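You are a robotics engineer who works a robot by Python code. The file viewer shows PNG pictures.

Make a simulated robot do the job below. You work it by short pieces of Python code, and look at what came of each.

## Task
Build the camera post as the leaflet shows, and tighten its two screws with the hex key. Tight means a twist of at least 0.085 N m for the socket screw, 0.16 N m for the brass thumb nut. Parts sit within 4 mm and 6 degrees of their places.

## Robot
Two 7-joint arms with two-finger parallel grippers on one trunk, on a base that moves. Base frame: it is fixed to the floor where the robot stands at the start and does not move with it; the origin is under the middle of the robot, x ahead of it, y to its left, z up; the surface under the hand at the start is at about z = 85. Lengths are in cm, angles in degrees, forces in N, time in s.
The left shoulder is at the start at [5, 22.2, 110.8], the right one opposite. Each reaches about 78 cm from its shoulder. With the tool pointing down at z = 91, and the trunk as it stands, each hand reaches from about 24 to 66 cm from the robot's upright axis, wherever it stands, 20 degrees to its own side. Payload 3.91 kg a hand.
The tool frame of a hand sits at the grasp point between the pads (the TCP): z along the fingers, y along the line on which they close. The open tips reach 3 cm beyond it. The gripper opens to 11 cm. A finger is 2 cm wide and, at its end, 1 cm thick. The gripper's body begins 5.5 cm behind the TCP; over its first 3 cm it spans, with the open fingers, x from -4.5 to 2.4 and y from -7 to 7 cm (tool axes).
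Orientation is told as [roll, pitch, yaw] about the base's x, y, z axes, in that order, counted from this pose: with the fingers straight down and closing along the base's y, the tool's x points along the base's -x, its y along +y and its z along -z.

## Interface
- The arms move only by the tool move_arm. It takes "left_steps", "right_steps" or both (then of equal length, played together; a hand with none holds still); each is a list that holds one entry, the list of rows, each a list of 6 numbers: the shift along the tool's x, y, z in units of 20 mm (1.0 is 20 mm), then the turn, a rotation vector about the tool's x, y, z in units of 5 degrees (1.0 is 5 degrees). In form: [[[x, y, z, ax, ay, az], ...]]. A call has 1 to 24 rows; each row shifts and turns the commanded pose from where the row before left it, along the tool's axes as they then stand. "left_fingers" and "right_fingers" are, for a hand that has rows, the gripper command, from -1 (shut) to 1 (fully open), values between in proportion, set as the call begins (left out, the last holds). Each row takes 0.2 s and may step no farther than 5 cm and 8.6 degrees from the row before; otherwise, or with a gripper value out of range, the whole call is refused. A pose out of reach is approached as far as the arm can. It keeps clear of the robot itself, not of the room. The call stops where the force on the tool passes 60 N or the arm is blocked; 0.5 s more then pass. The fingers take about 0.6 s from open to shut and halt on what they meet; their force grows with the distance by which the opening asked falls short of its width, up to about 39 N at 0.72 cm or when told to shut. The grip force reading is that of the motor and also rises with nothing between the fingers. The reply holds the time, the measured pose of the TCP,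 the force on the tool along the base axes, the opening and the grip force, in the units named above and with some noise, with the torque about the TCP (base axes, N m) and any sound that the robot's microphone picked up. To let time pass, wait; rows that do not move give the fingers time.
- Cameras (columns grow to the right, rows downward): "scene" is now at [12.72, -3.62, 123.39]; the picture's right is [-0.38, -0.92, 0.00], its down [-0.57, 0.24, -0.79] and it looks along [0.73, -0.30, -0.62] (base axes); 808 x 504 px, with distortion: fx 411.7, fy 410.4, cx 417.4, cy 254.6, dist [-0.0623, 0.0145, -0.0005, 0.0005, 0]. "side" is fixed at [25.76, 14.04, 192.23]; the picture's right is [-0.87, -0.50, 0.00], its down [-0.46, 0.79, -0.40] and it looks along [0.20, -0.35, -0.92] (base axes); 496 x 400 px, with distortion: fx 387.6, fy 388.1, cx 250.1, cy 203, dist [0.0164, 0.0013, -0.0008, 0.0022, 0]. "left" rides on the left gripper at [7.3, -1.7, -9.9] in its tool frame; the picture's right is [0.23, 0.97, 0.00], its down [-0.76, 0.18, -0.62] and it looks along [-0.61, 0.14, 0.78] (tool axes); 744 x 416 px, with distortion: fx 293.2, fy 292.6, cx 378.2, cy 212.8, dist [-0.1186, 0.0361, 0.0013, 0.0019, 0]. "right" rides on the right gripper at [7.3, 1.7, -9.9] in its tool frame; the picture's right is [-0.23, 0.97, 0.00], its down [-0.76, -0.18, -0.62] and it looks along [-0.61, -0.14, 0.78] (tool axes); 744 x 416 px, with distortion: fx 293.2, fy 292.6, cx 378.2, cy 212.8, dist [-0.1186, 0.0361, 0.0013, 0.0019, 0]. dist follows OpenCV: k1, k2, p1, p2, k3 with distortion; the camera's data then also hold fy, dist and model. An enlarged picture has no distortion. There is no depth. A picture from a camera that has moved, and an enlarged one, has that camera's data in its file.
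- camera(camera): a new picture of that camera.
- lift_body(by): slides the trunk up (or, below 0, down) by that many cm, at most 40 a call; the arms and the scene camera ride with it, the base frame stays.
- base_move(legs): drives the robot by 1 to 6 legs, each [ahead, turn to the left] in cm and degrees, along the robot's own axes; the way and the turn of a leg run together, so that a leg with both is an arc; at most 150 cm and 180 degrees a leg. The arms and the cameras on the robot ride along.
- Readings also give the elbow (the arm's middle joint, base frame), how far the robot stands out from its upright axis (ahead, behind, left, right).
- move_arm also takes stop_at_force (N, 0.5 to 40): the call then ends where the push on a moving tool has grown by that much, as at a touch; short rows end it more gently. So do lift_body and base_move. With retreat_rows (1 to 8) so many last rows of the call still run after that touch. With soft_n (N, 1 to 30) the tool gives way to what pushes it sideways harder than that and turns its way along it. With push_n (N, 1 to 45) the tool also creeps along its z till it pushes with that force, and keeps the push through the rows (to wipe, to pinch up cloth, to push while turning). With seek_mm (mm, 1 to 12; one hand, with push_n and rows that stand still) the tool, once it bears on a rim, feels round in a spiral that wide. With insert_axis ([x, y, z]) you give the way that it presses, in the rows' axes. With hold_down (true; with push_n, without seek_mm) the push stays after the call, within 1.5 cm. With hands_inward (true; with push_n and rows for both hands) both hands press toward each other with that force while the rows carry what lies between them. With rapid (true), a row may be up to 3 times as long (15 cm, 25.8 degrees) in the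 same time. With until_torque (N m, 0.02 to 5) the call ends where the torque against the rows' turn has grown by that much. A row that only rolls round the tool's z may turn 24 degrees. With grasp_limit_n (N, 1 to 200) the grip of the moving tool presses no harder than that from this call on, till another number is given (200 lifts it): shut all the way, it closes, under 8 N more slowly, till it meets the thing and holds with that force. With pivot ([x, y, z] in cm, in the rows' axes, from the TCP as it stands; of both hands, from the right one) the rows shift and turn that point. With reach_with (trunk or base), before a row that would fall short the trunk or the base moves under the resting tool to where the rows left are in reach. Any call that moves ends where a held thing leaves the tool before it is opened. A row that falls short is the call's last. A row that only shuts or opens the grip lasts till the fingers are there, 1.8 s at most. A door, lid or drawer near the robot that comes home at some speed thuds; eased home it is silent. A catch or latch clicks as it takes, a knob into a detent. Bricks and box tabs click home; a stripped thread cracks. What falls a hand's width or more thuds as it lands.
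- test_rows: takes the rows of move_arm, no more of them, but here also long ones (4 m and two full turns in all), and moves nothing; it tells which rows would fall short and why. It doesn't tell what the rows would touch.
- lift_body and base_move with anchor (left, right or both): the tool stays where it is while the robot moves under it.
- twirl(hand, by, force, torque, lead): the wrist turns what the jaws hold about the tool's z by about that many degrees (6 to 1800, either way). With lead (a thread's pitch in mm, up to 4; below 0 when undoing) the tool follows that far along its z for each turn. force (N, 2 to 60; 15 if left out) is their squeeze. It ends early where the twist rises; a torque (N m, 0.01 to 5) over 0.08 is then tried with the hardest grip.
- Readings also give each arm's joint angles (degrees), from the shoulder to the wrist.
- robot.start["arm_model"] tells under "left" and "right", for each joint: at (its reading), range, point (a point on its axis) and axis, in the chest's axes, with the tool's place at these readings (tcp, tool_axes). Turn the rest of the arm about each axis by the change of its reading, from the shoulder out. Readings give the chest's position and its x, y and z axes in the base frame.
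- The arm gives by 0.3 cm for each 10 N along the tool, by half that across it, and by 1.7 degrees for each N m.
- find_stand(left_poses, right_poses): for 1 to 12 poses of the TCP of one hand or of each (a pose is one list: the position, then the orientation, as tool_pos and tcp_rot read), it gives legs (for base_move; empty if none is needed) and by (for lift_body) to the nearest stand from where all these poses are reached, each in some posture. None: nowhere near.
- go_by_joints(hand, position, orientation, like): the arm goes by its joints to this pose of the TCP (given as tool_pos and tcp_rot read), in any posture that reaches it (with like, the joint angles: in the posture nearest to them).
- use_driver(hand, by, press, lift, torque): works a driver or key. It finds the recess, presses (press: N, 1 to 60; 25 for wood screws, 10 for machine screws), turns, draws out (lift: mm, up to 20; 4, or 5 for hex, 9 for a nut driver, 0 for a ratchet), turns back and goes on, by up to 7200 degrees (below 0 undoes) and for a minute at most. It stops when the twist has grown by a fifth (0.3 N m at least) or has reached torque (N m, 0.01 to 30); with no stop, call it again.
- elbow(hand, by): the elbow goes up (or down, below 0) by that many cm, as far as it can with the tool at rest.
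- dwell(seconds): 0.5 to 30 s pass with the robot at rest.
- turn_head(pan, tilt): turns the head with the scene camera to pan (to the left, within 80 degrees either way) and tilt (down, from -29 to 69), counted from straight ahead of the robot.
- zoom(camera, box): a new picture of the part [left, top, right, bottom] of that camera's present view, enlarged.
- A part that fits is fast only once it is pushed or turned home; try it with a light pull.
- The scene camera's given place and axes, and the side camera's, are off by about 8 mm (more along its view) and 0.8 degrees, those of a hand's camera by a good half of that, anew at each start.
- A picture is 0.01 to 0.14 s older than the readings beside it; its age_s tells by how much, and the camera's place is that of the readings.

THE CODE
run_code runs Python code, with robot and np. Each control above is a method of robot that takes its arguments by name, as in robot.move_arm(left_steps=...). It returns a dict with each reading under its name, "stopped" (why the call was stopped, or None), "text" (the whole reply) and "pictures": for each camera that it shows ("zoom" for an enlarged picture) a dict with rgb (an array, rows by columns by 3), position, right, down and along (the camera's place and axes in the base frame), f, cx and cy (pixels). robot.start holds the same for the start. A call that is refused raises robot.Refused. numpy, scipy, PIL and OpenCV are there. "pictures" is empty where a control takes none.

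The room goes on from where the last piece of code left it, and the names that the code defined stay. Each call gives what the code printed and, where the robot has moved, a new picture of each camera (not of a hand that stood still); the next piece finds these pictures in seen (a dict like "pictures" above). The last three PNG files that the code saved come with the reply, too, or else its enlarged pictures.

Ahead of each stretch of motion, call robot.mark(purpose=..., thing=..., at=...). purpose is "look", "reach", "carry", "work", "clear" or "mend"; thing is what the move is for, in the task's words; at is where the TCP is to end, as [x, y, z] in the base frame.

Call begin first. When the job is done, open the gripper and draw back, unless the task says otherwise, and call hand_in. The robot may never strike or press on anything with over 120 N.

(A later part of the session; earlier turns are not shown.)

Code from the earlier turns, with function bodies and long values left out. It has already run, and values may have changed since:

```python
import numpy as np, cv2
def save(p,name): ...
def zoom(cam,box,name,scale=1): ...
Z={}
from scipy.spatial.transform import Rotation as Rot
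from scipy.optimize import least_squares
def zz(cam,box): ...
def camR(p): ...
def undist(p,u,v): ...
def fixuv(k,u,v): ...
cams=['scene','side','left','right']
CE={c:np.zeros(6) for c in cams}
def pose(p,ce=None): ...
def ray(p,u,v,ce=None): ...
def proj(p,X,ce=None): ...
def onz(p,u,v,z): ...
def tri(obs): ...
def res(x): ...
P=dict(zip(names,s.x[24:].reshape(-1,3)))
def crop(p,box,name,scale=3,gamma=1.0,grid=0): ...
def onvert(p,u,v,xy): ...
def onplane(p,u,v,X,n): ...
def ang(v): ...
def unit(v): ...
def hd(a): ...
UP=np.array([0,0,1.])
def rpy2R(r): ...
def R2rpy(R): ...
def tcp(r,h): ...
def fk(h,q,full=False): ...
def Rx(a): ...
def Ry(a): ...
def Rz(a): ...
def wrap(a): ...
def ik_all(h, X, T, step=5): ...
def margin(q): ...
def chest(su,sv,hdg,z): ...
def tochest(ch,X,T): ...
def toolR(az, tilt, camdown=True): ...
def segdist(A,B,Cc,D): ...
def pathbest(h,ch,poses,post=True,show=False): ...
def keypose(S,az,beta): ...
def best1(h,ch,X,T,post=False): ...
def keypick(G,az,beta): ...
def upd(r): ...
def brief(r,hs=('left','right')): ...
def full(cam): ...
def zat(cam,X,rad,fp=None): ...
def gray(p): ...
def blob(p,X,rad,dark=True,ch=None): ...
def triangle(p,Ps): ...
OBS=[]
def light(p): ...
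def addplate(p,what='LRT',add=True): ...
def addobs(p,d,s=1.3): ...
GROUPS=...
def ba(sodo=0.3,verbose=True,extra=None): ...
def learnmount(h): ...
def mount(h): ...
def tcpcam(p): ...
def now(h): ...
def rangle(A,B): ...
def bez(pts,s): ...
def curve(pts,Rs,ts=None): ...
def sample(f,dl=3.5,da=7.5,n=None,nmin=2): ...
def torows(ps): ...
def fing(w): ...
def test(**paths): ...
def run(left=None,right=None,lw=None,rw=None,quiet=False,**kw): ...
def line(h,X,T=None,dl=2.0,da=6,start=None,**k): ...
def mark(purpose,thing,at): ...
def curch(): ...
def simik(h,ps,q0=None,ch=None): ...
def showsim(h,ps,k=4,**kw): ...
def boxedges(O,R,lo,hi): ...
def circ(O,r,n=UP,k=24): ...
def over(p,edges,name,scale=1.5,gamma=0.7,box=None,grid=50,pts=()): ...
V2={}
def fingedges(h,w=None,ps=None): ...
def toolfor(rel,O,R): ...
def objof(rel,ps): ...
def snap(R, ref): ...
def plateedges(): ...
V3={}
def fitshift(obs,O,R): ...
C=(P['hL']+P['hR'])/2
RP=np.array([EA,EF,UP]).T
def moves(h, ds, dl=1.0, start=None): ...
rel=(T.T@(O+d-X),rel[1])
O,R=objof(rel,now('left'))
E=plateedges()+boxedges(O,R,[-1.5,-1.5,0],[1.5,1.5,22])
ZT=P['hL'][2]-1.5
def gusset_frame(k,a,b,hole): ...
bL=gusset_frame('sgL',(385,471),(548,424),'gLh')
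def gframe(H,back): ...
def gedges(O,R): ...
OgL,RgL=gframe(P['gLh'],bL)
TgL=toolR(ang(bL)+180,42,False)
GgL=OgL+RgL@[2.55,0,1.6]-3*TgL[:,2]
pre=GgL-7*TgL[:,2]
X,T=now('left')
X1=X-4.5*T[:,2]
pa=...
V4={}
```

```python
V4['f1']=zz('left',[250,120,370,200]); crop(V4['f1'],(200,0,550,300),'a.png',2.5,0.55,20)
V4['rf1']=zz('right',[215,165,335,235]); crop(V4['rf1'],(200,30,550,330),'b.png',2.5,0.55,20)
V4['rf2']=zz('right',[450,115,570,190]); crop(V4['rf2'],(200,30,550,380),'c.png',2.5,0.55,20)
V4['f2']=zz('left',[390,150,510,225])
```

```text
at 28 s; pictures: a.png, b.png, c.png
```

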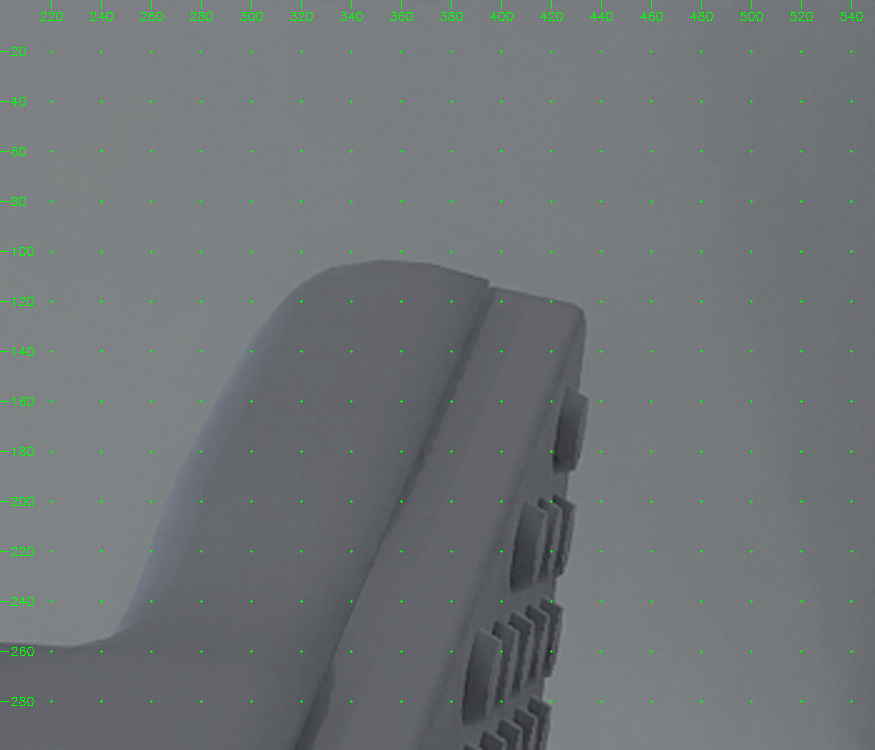

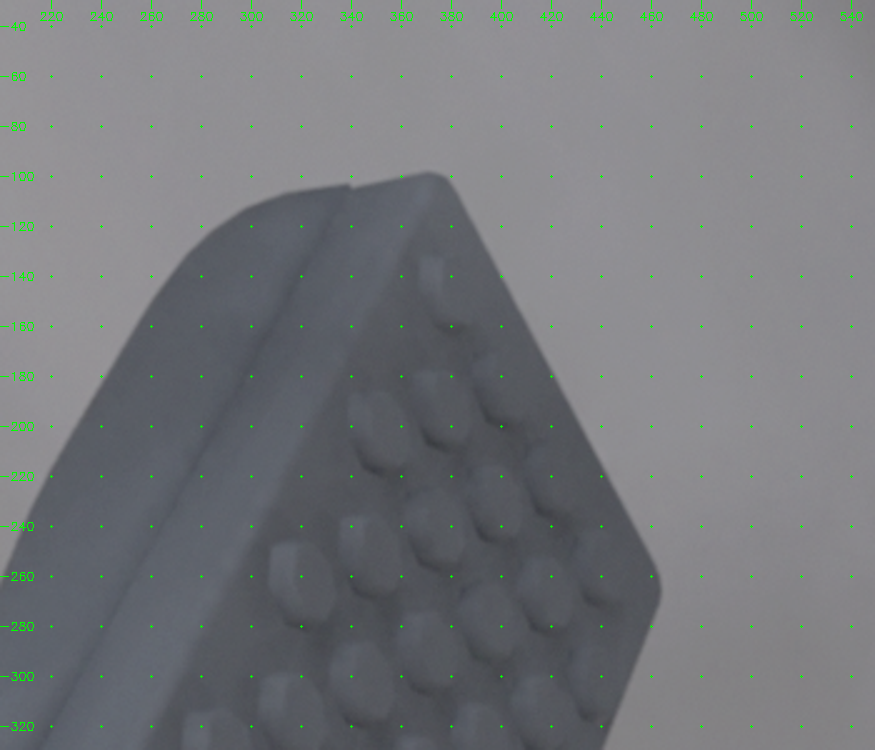

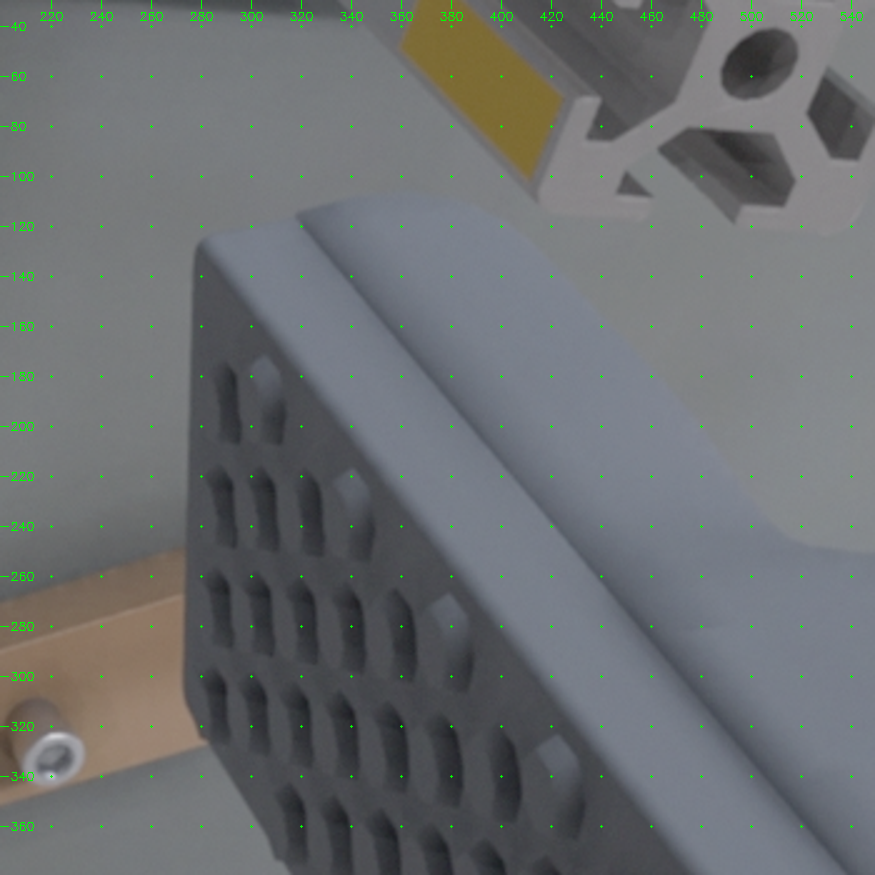

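```python
crop(V4['f2'],(200,50,500,350),'a.png',2.5,0.55,20)
V4['gt']=zz('left',[330,50,450,120]); crop(V4['gt'],(180,30,580,280),'b.png',2.6,0.7,20)
V4['gb']=zz('left',[310,130,430,200]); crop(V4['gb'],(180,120,500,380),'c.png',2.6,0.7,20)
```

```text
at 28 s; pictures: a.png, b.png, c.png
```

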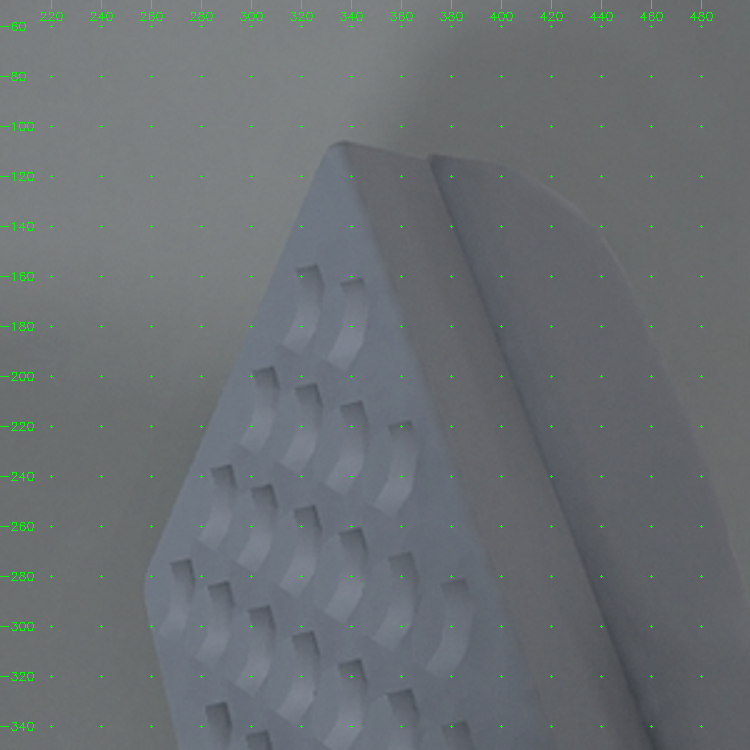

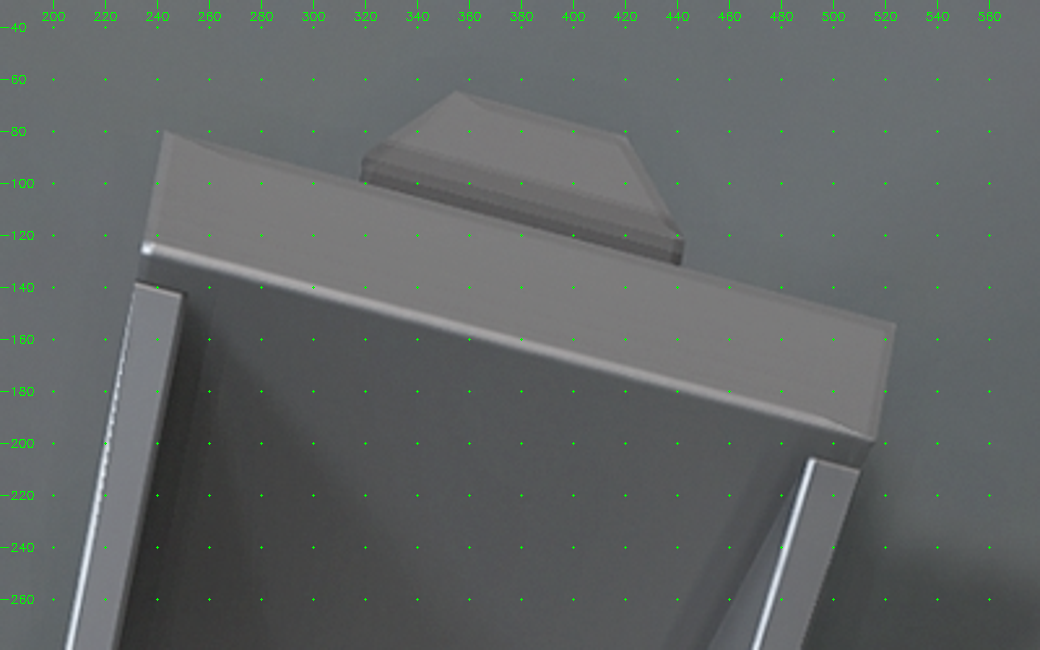

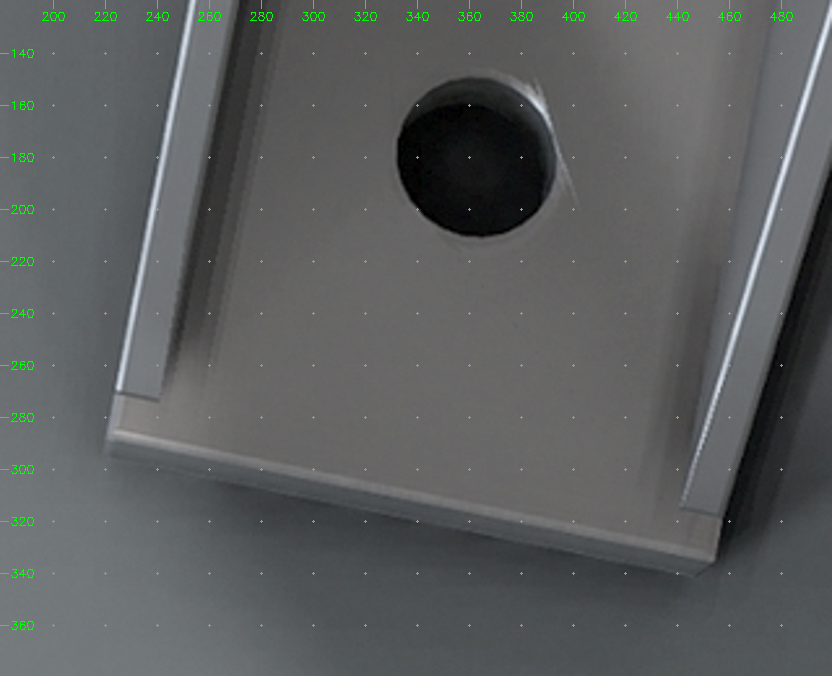

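```python
def mount(h):
    s=-1 if h=='left' else 1; a=np.radians(13.12); b=np.arcsin(0.6228)
    rad=np.array([np.cos(a),s*np.sin(a),0]); right=np.array([-s*np.sin(a),np.cos(a),0]); along=-np.sin(b)*rad+np.cos(b)*UP
    return 7.5*rad-9.9*UP,np.array([right,np.cross(along,right),along]).T
FO=[(V4['f1'],5.6,1,-1,434,122),(V4['f2'],5.6,1,1,333,105),(V4['f2'],5.6,-1,1,256,283),(V2['f1'],6.46,1,-1,423.5,70),(V2['f2'],6.46,1,1,274,84),(V2['f2'],6.46,-1,1,201,247),
    (V4['rf1'],11.01,1,-1,377,96),(V4['rf1'],11.01,-1,-1,466,264),(V4['rf2'],11.01,1,1,277.5,125),(V4['rf2'],11.01,-1,1,272,308)]
addobs(V4['gb'],dict(gLh=(363,180)),1.5)
addobs(V3['lg'],dict(gRh=(376.5,234.5)),1.0)
FP=np.array([0.98,0.1,2.97])
def ba(verbose=True,sv=(0.05,0.04),use=None):
    global FP
    OB_=[o for o in OBS if use is None or use(o)]
    ns=sorted({o[0] for o in OB_}); ix={n:i for i,n in enumerate(ns)}
    vk=sorted({(o[1]['cam'],tuple(o[1]['position'])) for o in OB_}); vi={k:i for i,k in enumerate(vk)}
    I=np.array([ix[o[0]] for o in OB_]); V=np.array([vi[(o[1]['cam'],tuple(o[1]['position']))] for o in OB_]); CI=np.array([cams.index(o[1]['cam']) for o in OB_])
    O=np.array([o[1]['position'] for o in OB_],float); RR=np.array([camR(o[1]) for o in OB_]); D=np.array([undist(o[1],o[2],o[3])[:2] for o in OB_]); Wt=np.array([o[1]['f']/o[4] for o in OB_]); nv=len(vk)
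    FD=[(cams.index(p['cam']),mount(p['cam']),w,sx,sy,undist(p,u,v)[:2],p['f']/2.0) for p,w,sx,sy,u,v in FO]
    def rs(x):
        ce=x[:24].reshape(4,6); fp=x[24:27]; ve=x[27:27+6*nv].reshape(nv,6); X=x[27+6*nv:].reshape(-1,3); Y=X[I]
        e=ce[CI]+ve[V]; q=np.einsum('ni,nij->nj',Y-O,RR)-e[:,:3]; q=Rot.from_rotvec(np.radians(e[:,3:])).inv().apply(q)
        r=[((q[:,:2]/q[:,2:]-D)*Wt[:,None]).ravel()]
        Rc=Rot.from_rotvec(np.radians(ce[:,3:])).as_matrix()
        for c,(t,M),w,sx,sy,d,wt in FD:
            q=((np.array([sx*fp[0],sy*(w/2+fp[1]),fp[2]])-t)@M-ce[c,:3])@Rc[c]; r.append((q[:2]/q[2]-d)*wt)
        r+=[(ce/np.array([[.5,.5,.75,.5,.5,.5]]*2+[[.3,.3,.5,.28,.28,.28]]*2)).ravel(),(fp-[.98,.1,2.97])/[.03,.05,.05],(ve/np.repeat(sv,3)).ravel()]
        for g in GROUPS:
            zs=X[[ix[n] for n in g if n in ix],2]
            if len(zs): r.append((zs-zs.mean())/0.02)
        r.append([(np.linalg.norm(X[ix['hL']]-X[ix['hR']])-11)/0.01])
        return np.concatenate(r)
    x0=np.r_[np.concatenate([CE[c] for c in cams]),FP,np.zeros(6*nv),np.concatenate([P[n] for n in ns])]
    s=least_squares(rs,x0,loss='soft_l1',f_scale=3)
    for i,c in enumerate(cams): CE[c]=s.x[6*i:6*i+6]
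    FP=s.x[24:27]
    for n in ns: P[n]=s.x[27+6*nv:].reshape(-1,3)[ix[n]]
    cov=np.linalg.inv(s.jac.T@s.jac); sd=np.sqrt(np.diag(cov)); rr=s.fun[:2*len(OB_)].reshape(-1,2)
    if verbose:
        for i,c in enumerate(cams): print(c,CE[c],'+-',sd[6*i:6*i+6])
        print('finger',FP,s.fun[2*len(OB_):2*len(OB_)+2*len(FO)]*2,'cost',s.cost,'n',len(OB_))
        if verbose>1:
            for k,e in zip(vk,s.x[27:27+6*nv].reshape(nv,6)): print('   ',k[0],np.array(k[1]),e)
        print('hL',P['hL'],'+-',sd[27+6*nv:].reshape(-1,3)[ix['hL']],'hR',P['hR'],'az',ang(P['hL']-P['hR']))
        print('outliers',[(o[0],o[1]['cam'],np.round(e,1).tolist()) for o,e in zip(OB_,rr) if np.abs(e).max()>2.5])
    return s
s=ba(2)
```

```text
scene [-0.38  0.41  0.34 -0.26  0.07 -0.26] +- [0.07 0.09 0.06 0.08 0.07 0.05]
side [ 0.11  0.27  0.31 -0.01 -0.36  0.43] +- [0.33 0.3  0.14 0.16 0.17 0.08]
left [ 0.   -0.28  1.08  0.13 -0.16 -0.13] +- [0.02 0.03 0.06 0.06 0.06 0.05]
right [-0.25 -0.28  0.04 -0.13  0.06 -0.13] +- [0.03 0.04 0.05 0.08 0.08 0.05]
finger [0.96 0.06 3.02] [ 0.41  0.74 -1.39 -0.3   0.05 -0.31  0.15  0.3  -0.   -0.56 -0.63  0.93 -0.87 -0.04 -0.75 -1.81  0.75 -0.42  1.62  1.87] cost 49.44429962391942 n 169
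    left [ 20.45  -3.91 126.94] [ 0.02  0.    0.01 -0.    0.02 -0.01]
    left [ 24.57 -16.32 137.89] [ 0.05 -0.04 -0.04  0.01 -0.    0.01]
    left [ 41.37 -34.72 120.57] [ 0.03 -0.05 -0.01  0.02  0.01 -0.  ]
    left [ 42.85 -24.69 100.6 ] [-0.01  0.03  0.   -0.02 -0.02 -0.  ]
    left [ 63.39  16.85 106.07] [ 0.01 -0.01 -0.    0.    0.    0.  ]
    right [ 13.34 -42.5  140.72] [ 0.01 -0.    0.01 -0.    0.    0.  ]
    right [ 13.35 -42.51 140.73] [ 0.    0.01  0.   -0.    0.    0.  ]
    right [ 24.42 -32.03 129.79] [-0.07  0.02  0.09 -0.   -0.01 -0.02]
    scene [ 12.72  -3.62 123.39] [-0.    0.01 -0.02 -0.01 -0.   -0.01]
    scene [ 18.68 -10.59 132.96] [-0.    0.    0.    0.    0.    0.02]
    scene [ 18.69 -10.6  133.83] [ 0.   -0.01  0.02  0.01 -0.   -0.01]
    side [ 25.76  14.04 192.23] [ 0.  0.  0. -0. -0.  0.]
hL [ 39.2  -34.16  86.43] +- [0.04 0.04 0.07] hR [ 31.   -41.5   86.43] az 41.82249387298207
outliers []
at 28 s; pictures: none, as the robot has not moved
```

```python
C=(P['hL']+P['hR'])/2; AZ=ang(P['hL']-P['hR']); EA=hd(AZ); EF=hd(AZ+90); RP=np.array([EA,EF,UP]).T; ZT=C[2]-1.5
pts=dict(tl=[(V4['gt'],243,79.5),(Z['sgL'],251,81)],tr=[(V4['gt'],524,154),(Z['sgL'],418,42),(Z['dgL'],136,85)],
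 il=[(V4['gt'],235,125),(Z['sgL'],251,93),(Z['dgL'],87,211)],ir=[(V4['gt'],516,199),(Z['sgL'],419,53),(Z['dgL'],154,94)],
 ol=[(V4['gb'],222,285),(Z['sgL'],372,452),(Z['dgL'],366,340)],orr=[(V4['gb'],455,333),(Z['sgL'],538,405)],
 h=[(V4['gb'],363,180),(Z['sgL'],453,380.5),(Z['dgL'],336.5,256.5)],
 nutfar=[(V4['gt'],420,82),(Z['dgL'],91,121)],nutwide=[(V4['gt'],443,122),(Z['dgL'],110,115)])
Q={k:tri(v) for k,v in pts.items()}
bL=unit(((Q['tl']+Q['tr'])-(Q['ol']+Q['orr']))*[1,1,0]); OgL,RgL=gframe(Q['h'],bL); print(ang(bL),OgL)
for k in Q: print(k,(Q[k]-OgL)@RgL)
for z in (5.0,4.5,4.0,3.5): print(z,[ (onz(V4['gt'],u,v,ZT+z)-OgL)@RgL for u,v in[(355,64.5),(420,82),(318,91),(443,122)]])
top=tri([(V4['top'],401,242),(V4['rtop'],363.5,222)]); print('post top',(top-C)@RP)
for uv in [(381,292),(381,301),(433,295),(432,304),(355,290),(455,296),(356,281),(377,266),(432,268)]: print(uv,(onz(V4['top'],*uv,top[2])-top)@RP)
```

```text
7.12549300870941 [68.86 15.98 84.93]
tl [3.92 1.39 5.51]
tr [ 3.98 -1.39  5.45]
il [3.5  1.39 5.48]
ir [ 3.51 -1.39  5.46]
ol [-1.57  1.39  0.36]
orr [-1.57 -1.39  0.36]
h [0.   0.   0.39]
nutfar [ 4.92 -0.35  4.58]
nutwide [ 4.61 -0.65  4.53]
5.0 [array([4.66, 0.37, 5.  ]), array([ 4.65, -0.3 ,  5.  ]), array([4.29, 0.68, 5.  ]), array([ 4.32, -0.59,  5.  ])]
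4.5 [array([4.97, 0.33, 4.5 ]), array([ 4.97, -0.35,  4.5 ]), array([4.6 , 0.65, 4.5 ]), array([ 4.62, -0.66,  4.5 ])]
4.0 [array([5.29, 0.3 , 4.  ]), array([ 5.29, -0.41,  4.  ]), array([4.91, 0.63, 4.  ]), array([ 4.93, -0.73,  4.  ])]
3.5 [array([5.61, 0.26, 3.5 ]), array([ 5.61, -0.47,  3.5 ]), array([5.22, 0.6 , 3.5 ]), array([ 5.24, -0.79,  3.5 ])]
post top [ 0.01  0.08 21.26]
(381, 292) [0.41 1.26 0.  ]
(381, 301) [0.42 1.48 0.  ]
(433, 295) [-0.4   1.27  0.  ]
(432, 304) [-0.37  1.49  0.  ]
(355, 290) [0.82 1.25 0.  ]
(455, 296) [-0.75  1.26  0.  ]
(356, 281) [0.79 1.03 0.  ]
(377, 266) [0.43 0.63 0.  ]
(432, 268) [-0.44  0.6   0.  ]
at 28 s; pictures: none, as the robot has not moved
```

```python
def gedges(O,R):
    return boxedges(O,R,[-1.57,-1.4,0],[3.95,1.4,0.4])+boxedges(O,R,[3.5,-1.4,0],[3.95,1.4,5.5])+circ(O+R@[0,0,.4],.33,R[:,2])
TgL=toolR(ang(bL)+180,42,False); GgL=OgL+RgL@[2.55,0,1.6]-3*TgL[:,2]
mark('reach','gusset',GgL)
r=run(left=line('left',GgL,TgL,dl=2.2),quiet=True)
r=run(left=[[0]*6]*4,lw=0)
X,T=now('left'); print(X-GgL,rangle(T,TgL))
V4['gg']=zat('left',[OgL,OgL+RgL@[4,0,5.5]],1.6); over(V4['gg'],gedges(OgL,RgL),'a.png',2.4,0.7,(180,0,580,417),20)
```

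```text
t 30.1 stopped None
  left [69.51, 16.02, 88.96] [-0.1, 42.0, -173.4] F [-0.5, 0.2, -0.4] M [0.01, 0.02, 0.01] open 2.72 39.4 q [65.1, 79.7, -100.7, 108.6, -157.8, 55.6, 100.4]
   ["left joints allow a turn about the tool's z of: [280.0, -70.0]"]
[ 0.05 -0.09 -0.02] 0.4148442132407059
at 30 s; pictures: scene, left, side, a.png
```

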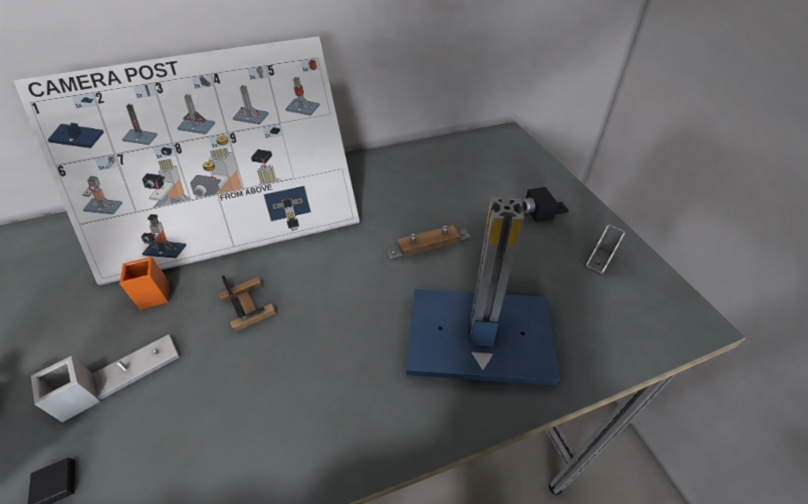

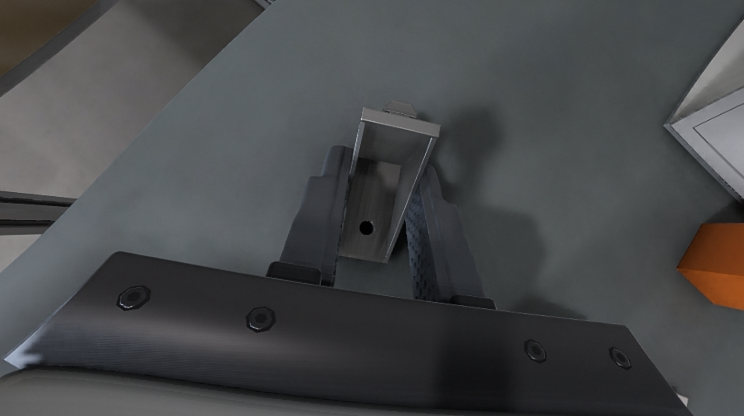

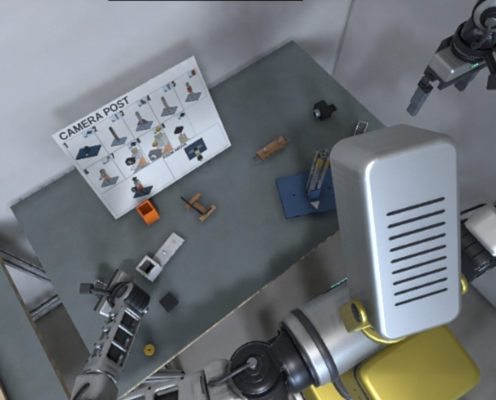

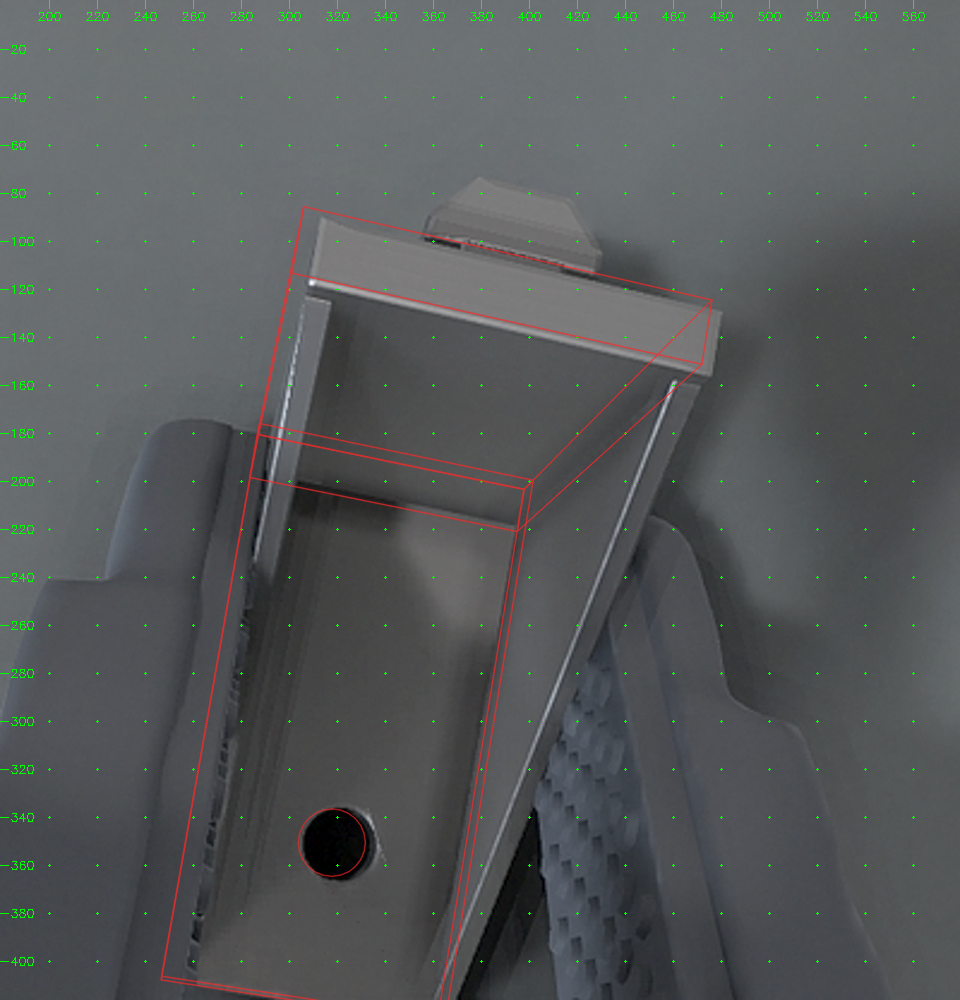

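```python
def pnp(obs,O,R,sp=(0.3,0.3,0.3),sr=(1,1,1),px=1.0):
    # obs: (picture, model point, (u,v)); priors in the object's axes
    def f(x):
        O_=O+R@x[:3]; R_=R@Rot.from_rotvec(np.radians(x[3:])).as_matrix()
        return np.r_[np.concatenate([(proj(p,O_+R_@np.array(q,float))-np.array(uv))/px for p,q,uv in obs]),x[:3]/sp,x[3:]/sr]
    s=least_squares(f,np.zeros(6),loss='soft_l1',f_scale=2); x=s.x; print('pnp',x,'res',np.round(s.fun[:-6]*px,1))
    return O+R@x[:3],R@Rot.from_rotvec(np.radians(x[3:])).as_matrix()
p=V4['gg']
O,R=pnp([(p,(3.95,1.39,5.48),(313,90)),(p,(3.95,-1.39,5.48),(481,129)),(p,(3.5,1.39,5.48),(308,117)),(p,(3.5,-1.39,5.48),(476,156)),(p,(0,0,.4),(320.5,351))],OgL,RgL,sr=(.4,.4,.4))
X,T=now('left'); rel=(T.T@(O-X),T.T@R); print(rel)
RgLf=RP@Rz(np.pi); TOP=top.copy()
Xu,Tu=toolfor(rel,TOP+EA*(1.5+3.95+0.1)+0.3*UP,RgLf)
pa=sample(curve([X,X+22*UP,Xu+12*EA+6*EF+6*UP,Xu],[T,Tu],[0.1,0.92]),dl=4,da=8)
print(len(pa),test(left=pa+[(Xu-21.5*UP,Tu)])); showsim('left',pa+[(Xu-10*UP,Tu),(Xu-21.5*UP,Tu)])
for ps in pa[::2]+pa[-3:]: O,R=objof(rel,ps); print(np.round(O,1),np.round((O+R@[3.95,0,0]-C)@RP,1))
```

```text
pnp [-0.01 -0.07 -0.04  0.18 -0.24 -0.27] res [ 0.1 -0.2 -0.5 -0.   0.1  0.4  0.2 -0.4  0.2  0.4]
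(array([-3.01, -0.02,  2.47]), array([[ 0.75,  0.  ,  0.67],
       [-0.  , -1.  ,  0.  ],
       [ 0.67, -0.  , -0.75]]))
23 every row is in reach
   0 [  65   79 -101  108 -158   55  101] err 0.0 elbow [ 45.  36. 119.]
   4 [  76   90  -94  124 -143   57   76] err 0.0 elbow [ 41.  39. 121.]
   8 [  83   91  -86  132 -118   54   42] err 0.0 elbow [ 41.  39. 122.]
   12 [ 89  74 -80 132 -98  57  21] err 0.0 elbow [ 47.  33. 122.]
   16 [ 91  48 -79 119 -83  58  -1] err 0.0 elbow [ 54.  21. 123.]
   20 [ 88  21 -77  92 -69  67 -35] err 0.0 elbow [ 54.   7. 121.]
   24 [ 66   8 -89  72 -77  53 -57] err 0.0 elbow [ 49.   2. 110.]
[68.9 15.9 84.9] [64.2 15.3 -1.5]
[68.3 15.  90.5] [63.2 15.   4.1]
[66.6 12.6 95.5] [59.7 13.6  9.1]
[64.1  9.  99.6] [54.5 12.  13.2]
[ 61.1   4.4 103. ] [48.1 10.3 16.6]
[ 57.6  -0.9 105.8] [40.9  8.5 19.3]
[ 54.   -6.8 107.8] [33.3  6.9 21.4]
[ 50.4 -12.8 109.2] [25.6  5.4 22.8]
[ 46.9 -18.8 109.9] [18.2  4.  23.5]
[ 43.8 -24.5 110. ] [11.6  2.8 23.5]
[ 41.2 -29.6 109.4] [ 6.1  1.8 23. ]
[ 39.2 -34.1 108. ] [ 1.6  0.1 21.6]
[ 41.2 -29.6 109.4] [ 6.1  1.8 23. ]
[ 39.8 -32.5 108.6] [ 3.1  0.8 22.2]
[ 39.2 -34.1 108. ] [ 1.6  0.1 21.6]
at 30 s; pictures: scene, side
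```

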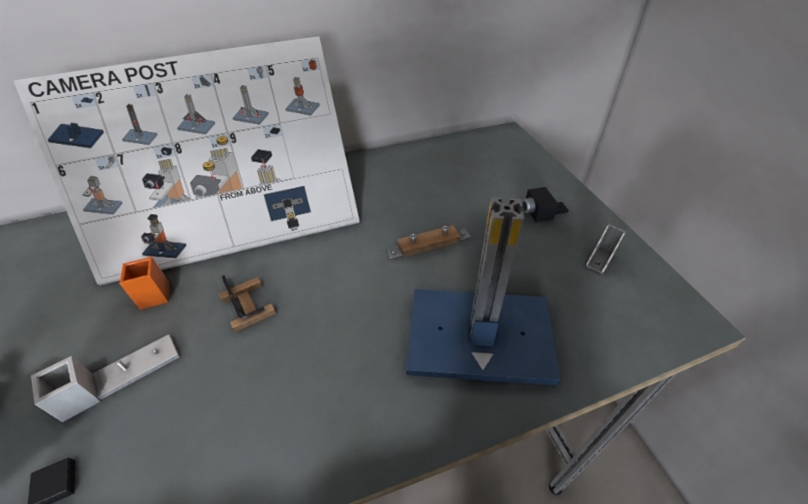

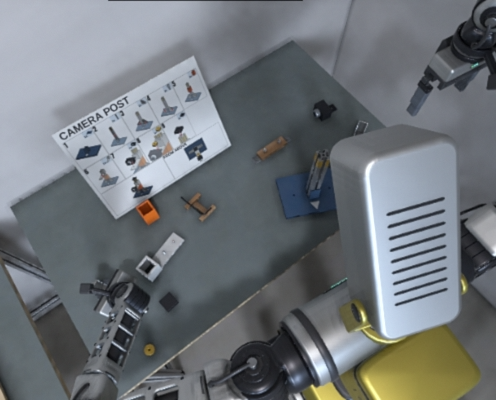

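```python
mark('carry','gusset',Xu-21.5*UP)
r=run(left=pa)
def postedges(): return boxedges(TOP,RP,[-1.5,-1.5,-6],[1.5,1.5,0])+boxedges(TOP,RP,[1.26,-.4,-6],[1.5,.4,0])+boxedges(TOP,RP,[-1.5,-.4,-6],[-1.26,.4,0])+circ(TOP,.35)
O,R=objof(rel,now('left')); print((O+R@[3.95,0,0]-TOP)@RP)
V5={}
for cam,nm in zip(('scene','right','left'),'abc'):
    V5[cam]=zat(cam,[TOP,TOP+5.5*UP+1.5*EA],2.0); over(V5[cam],postedges()+gedges(O,R),nm+'.png',2,0.7,(150,0,650,V5[cam]['rgb'].shape[0]),50)
```

```text
t 35.0 stopped None
  left [38.84, -34.5, 112.05] [0.5, 41.6, 42.2] F [-0.9, -0.4, -0.5] M [0.03, 0.0, 0.02] open 2.72 39.2 q [85.4, 10.4, -76.5, 81.9, -70.7, 68.8, -39.1]
   ["left joints allow a turn about the tool's z of: [130.0, -270.0]"]
[ 1.75 -0.11  0.45]
at 35 s; pictures: scene, left, side, a.png, b.png, c.png
```

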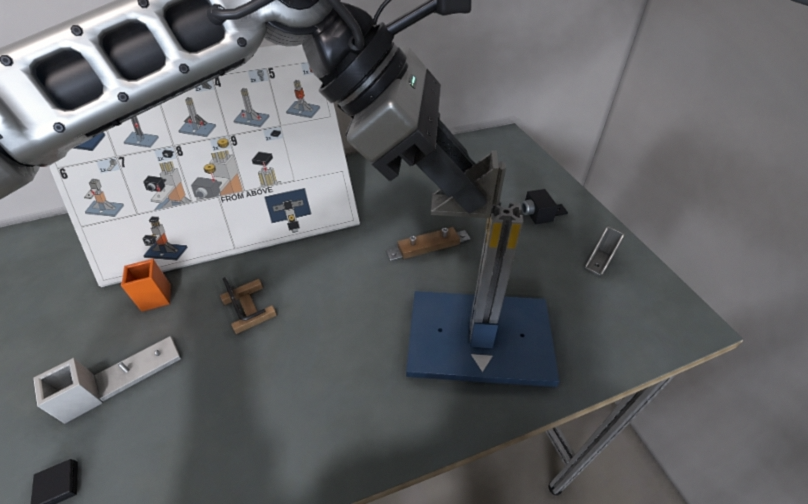

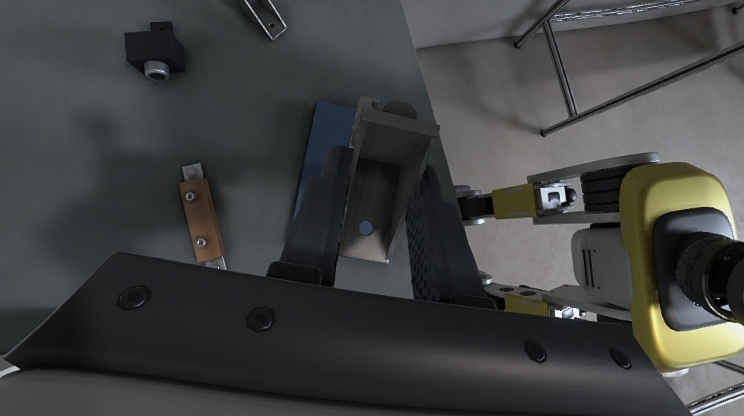

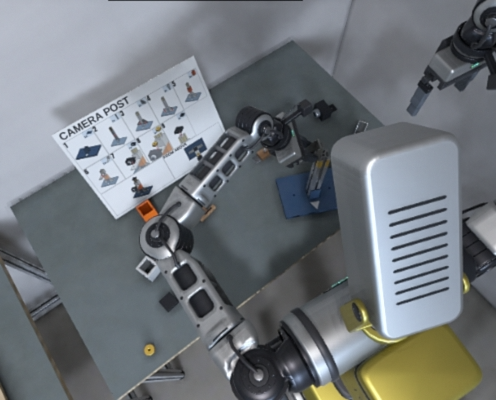

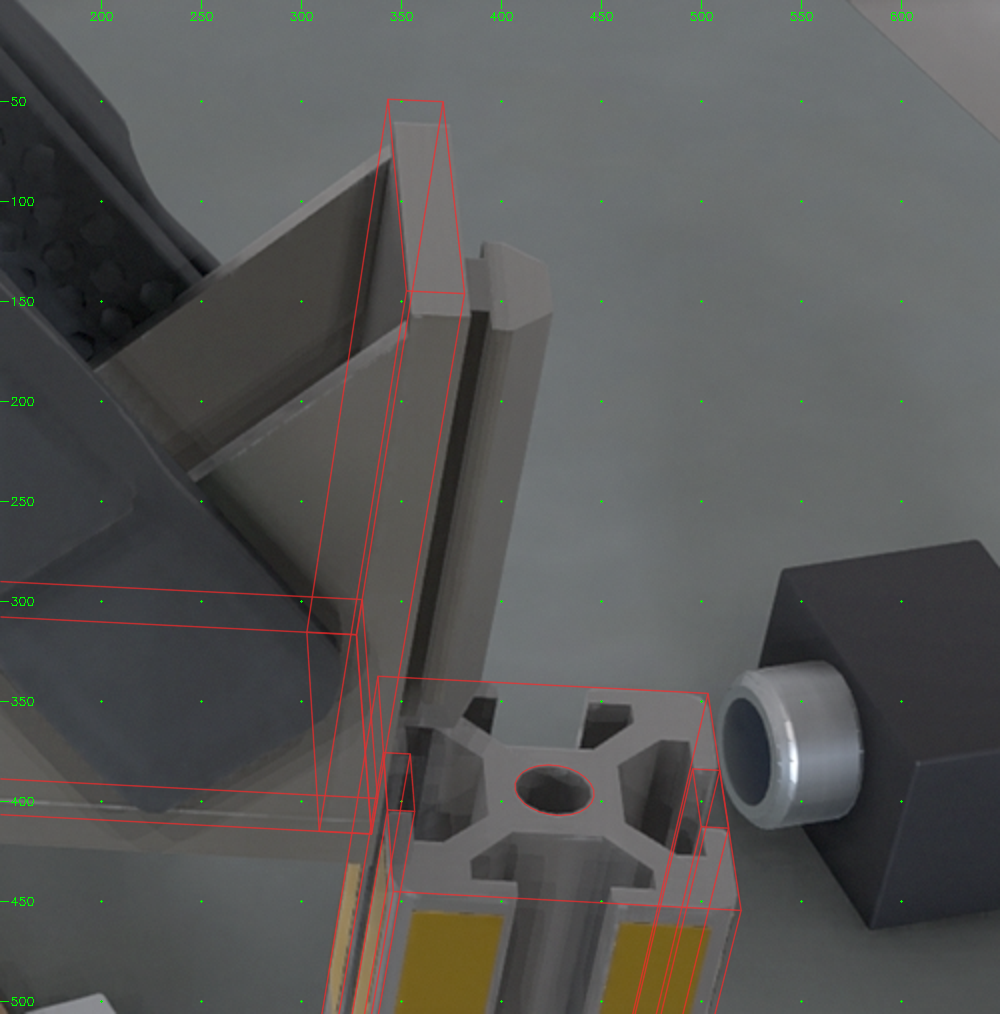

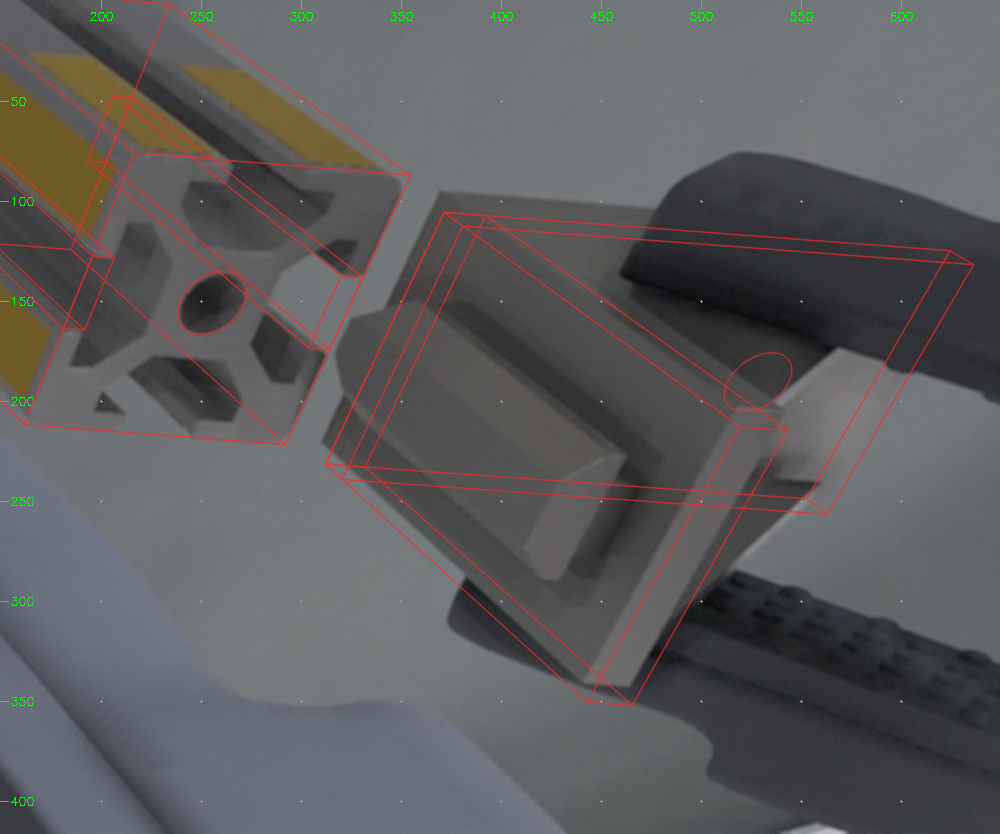

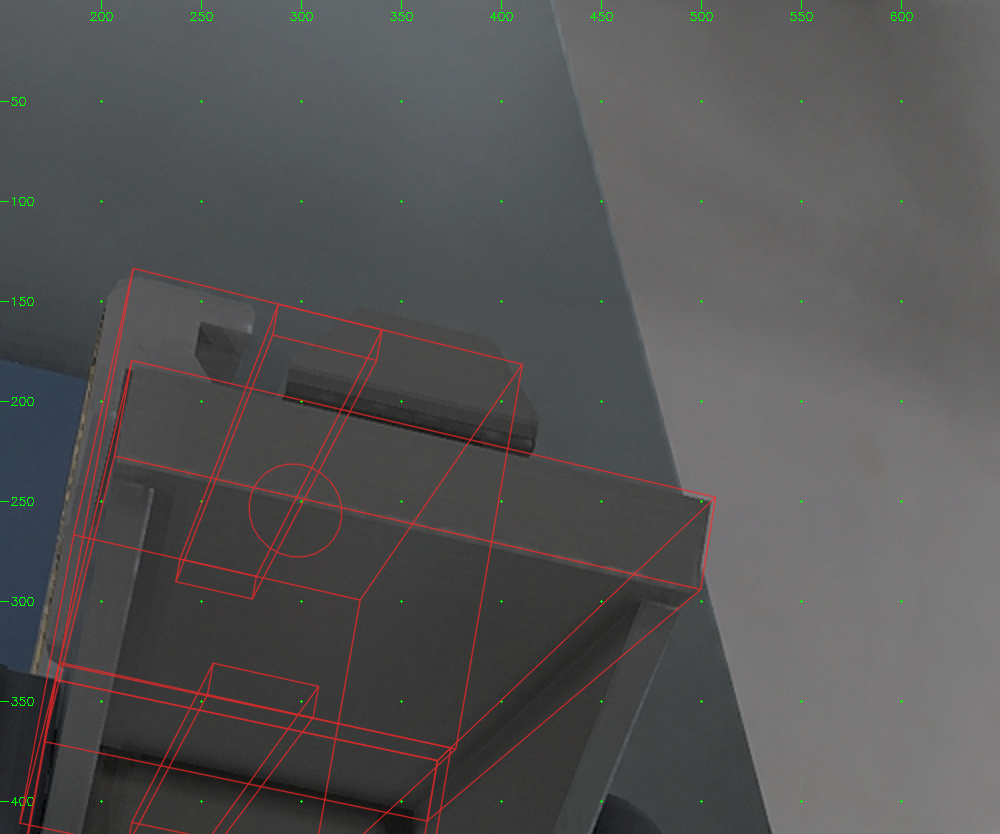

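```python
ps_,pr_=V5['scene'],V5['right']
top2=tri([(ps_,426,394),(pr_,255.5,151)]); print('top',(top2-TOP)@RP)
crop(ps_,(280,330,440,460),'a.png',5,0.6,20); crop(pr_,(280,70,560,360),'b.png',3,0.6,20)
O2,R2=pnp([(ps_,(3.95,1.39,5.48),(374,61)),(ps_,(3.95,-1.39,5.48),(384,157)),(ps_,(3.5,1.39,5.48),(346,60)),(ps_,(3.5,-1.39,5.48),(355,156)),
 (pr_,(3.95,-1.39,0),(370,94)),(pr_,(3.95,1.39,0),(310,220)),(pr_,(3.95,1.39,5.48),(441,340)),(pr_,(3.5,1.39,5.48),(464,343))],O,R,sr=(.5,.5,.5))
print('back bottom',(O2+R2@[3.95,0,0]-top2)@RP,'back top',(O2+R2@[3.95,0,5.5]-top2)@RP,'rot',np.degrees(Rot.from_matrix(R2@RgLf.T).as_rotvec())@RP)
for nm,a,b in [('rib far near',(425,156),(446,241)),('rib far',(423,132),(428,290)),('rib wide',(404,164),(461,227)),('ribwide2',(398,120),(414,276))]: print(nm,(tri([(ps_,*a),(pr_,*b)])-O2)@R2)
```

```text
top [ 0.01 -0.01 -0.  ]
pnp [ 0.09 -0.18 -0.11 -0.5  -0.46 -0.22] res [-0.1  0.9  0.2 -0.5  0.3  0.8  0.1 -0.7  0.1  1.2  0.2  0.5  0.5  0.2 -0.2 -1.3]
back bottom [1.65 0.09 0.38] back top [1.68 0.03 5.87] rot [0.63 0.35 0.05]
rib far near [ 4.66 -0.48  5.03]
rib far [4.63 0.41 5.03]
rib wide [ 4.37 -0.68  4.92]
ribwide2 [4.46 0.55 4.79]
at 35 s; pictures: a.png, b.png
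```

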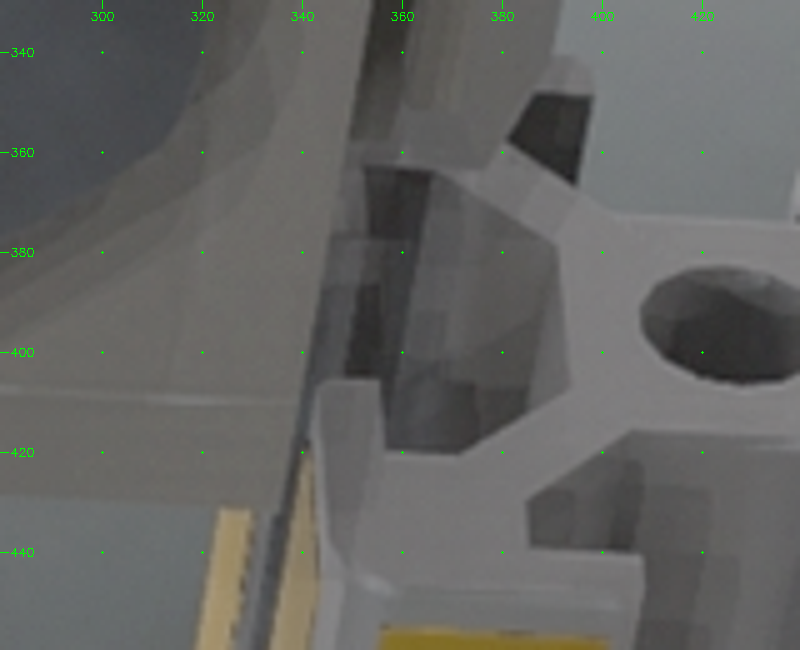

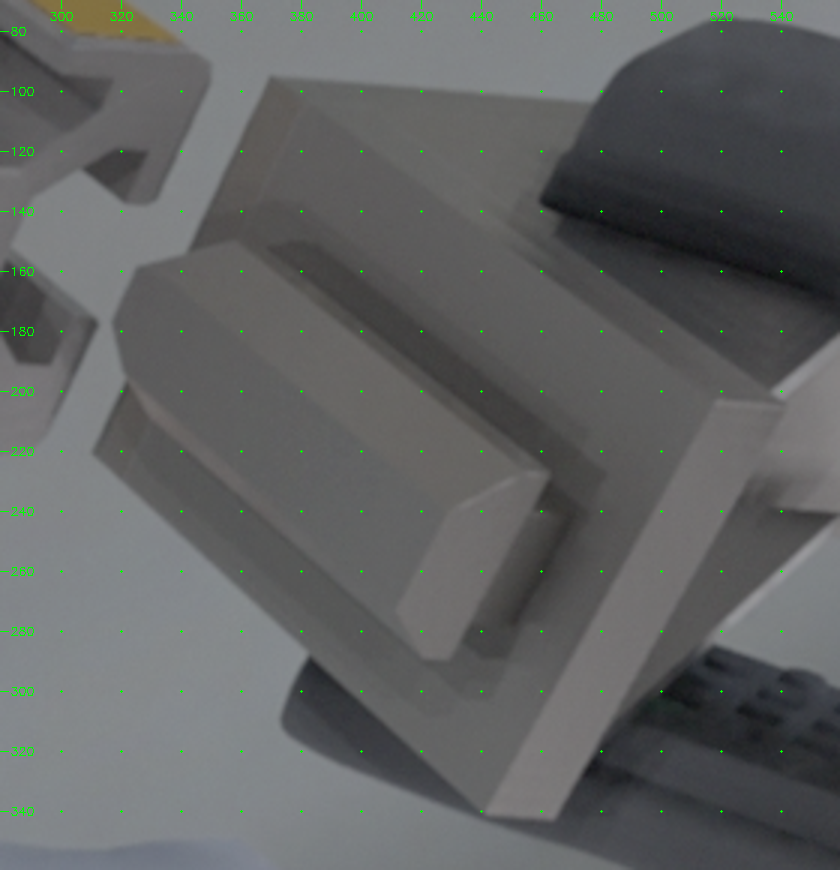

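```python
X,T=now('left'); rel=(T.T@(O2-X),T.T@R2)
def gtarget(z,gap=0.035,side=1):
    R=RgLf if side==1 else RP; ax=(TOP-C); B=C+ax*(z/ax[2])
    return B+side*EA*(1.5+gap+3.95),R
H=TOP[2]-C[2]
p1=toolfor(rel,*gtarget(H+0.15)); p2=toolfor(rel,*gtarget(H-2.0))
pa=[(X,T)]+[p1]+sample(curve([p1[0],p2[0]],[p1[1],p2[1]]),dl=0.3)[1:]
r=run(left=pa,stop_at_force=4)
O,R=objof(rel,now('left')); print((O+R@[3.95,0,0]-TOP)@RP)
for cam,nm in zip(('scene','right'),'abc'):
    V5[cam]=zat(cam,[TOP-2*UP,TOP+3.5*UP+1.5*EA],2.0); over(V5[cam],[],nm+'.png',2,0.7,(150,0,650,V5[cam]['rgb'].shape[0]),50)
```

```text
t 37.3 stopped None
  left [38.85, -34.74, 109.85] [-0.6, 41.5, 41.6] F [-0.4, -0.3, -0.8] M [0.01, -0.04, 0.01] open 2.72 38.8 q [83.2, 10.7, -77.9, 82.5, -72.7, 66.5, -40.4]
   ["left joints allow a turn about the tool's z of: [130.0, -270.0]"]
[ 1.43 -0.15 -1.99]
at 37 s; pictures: scene, left, side, a.png, b.png
```

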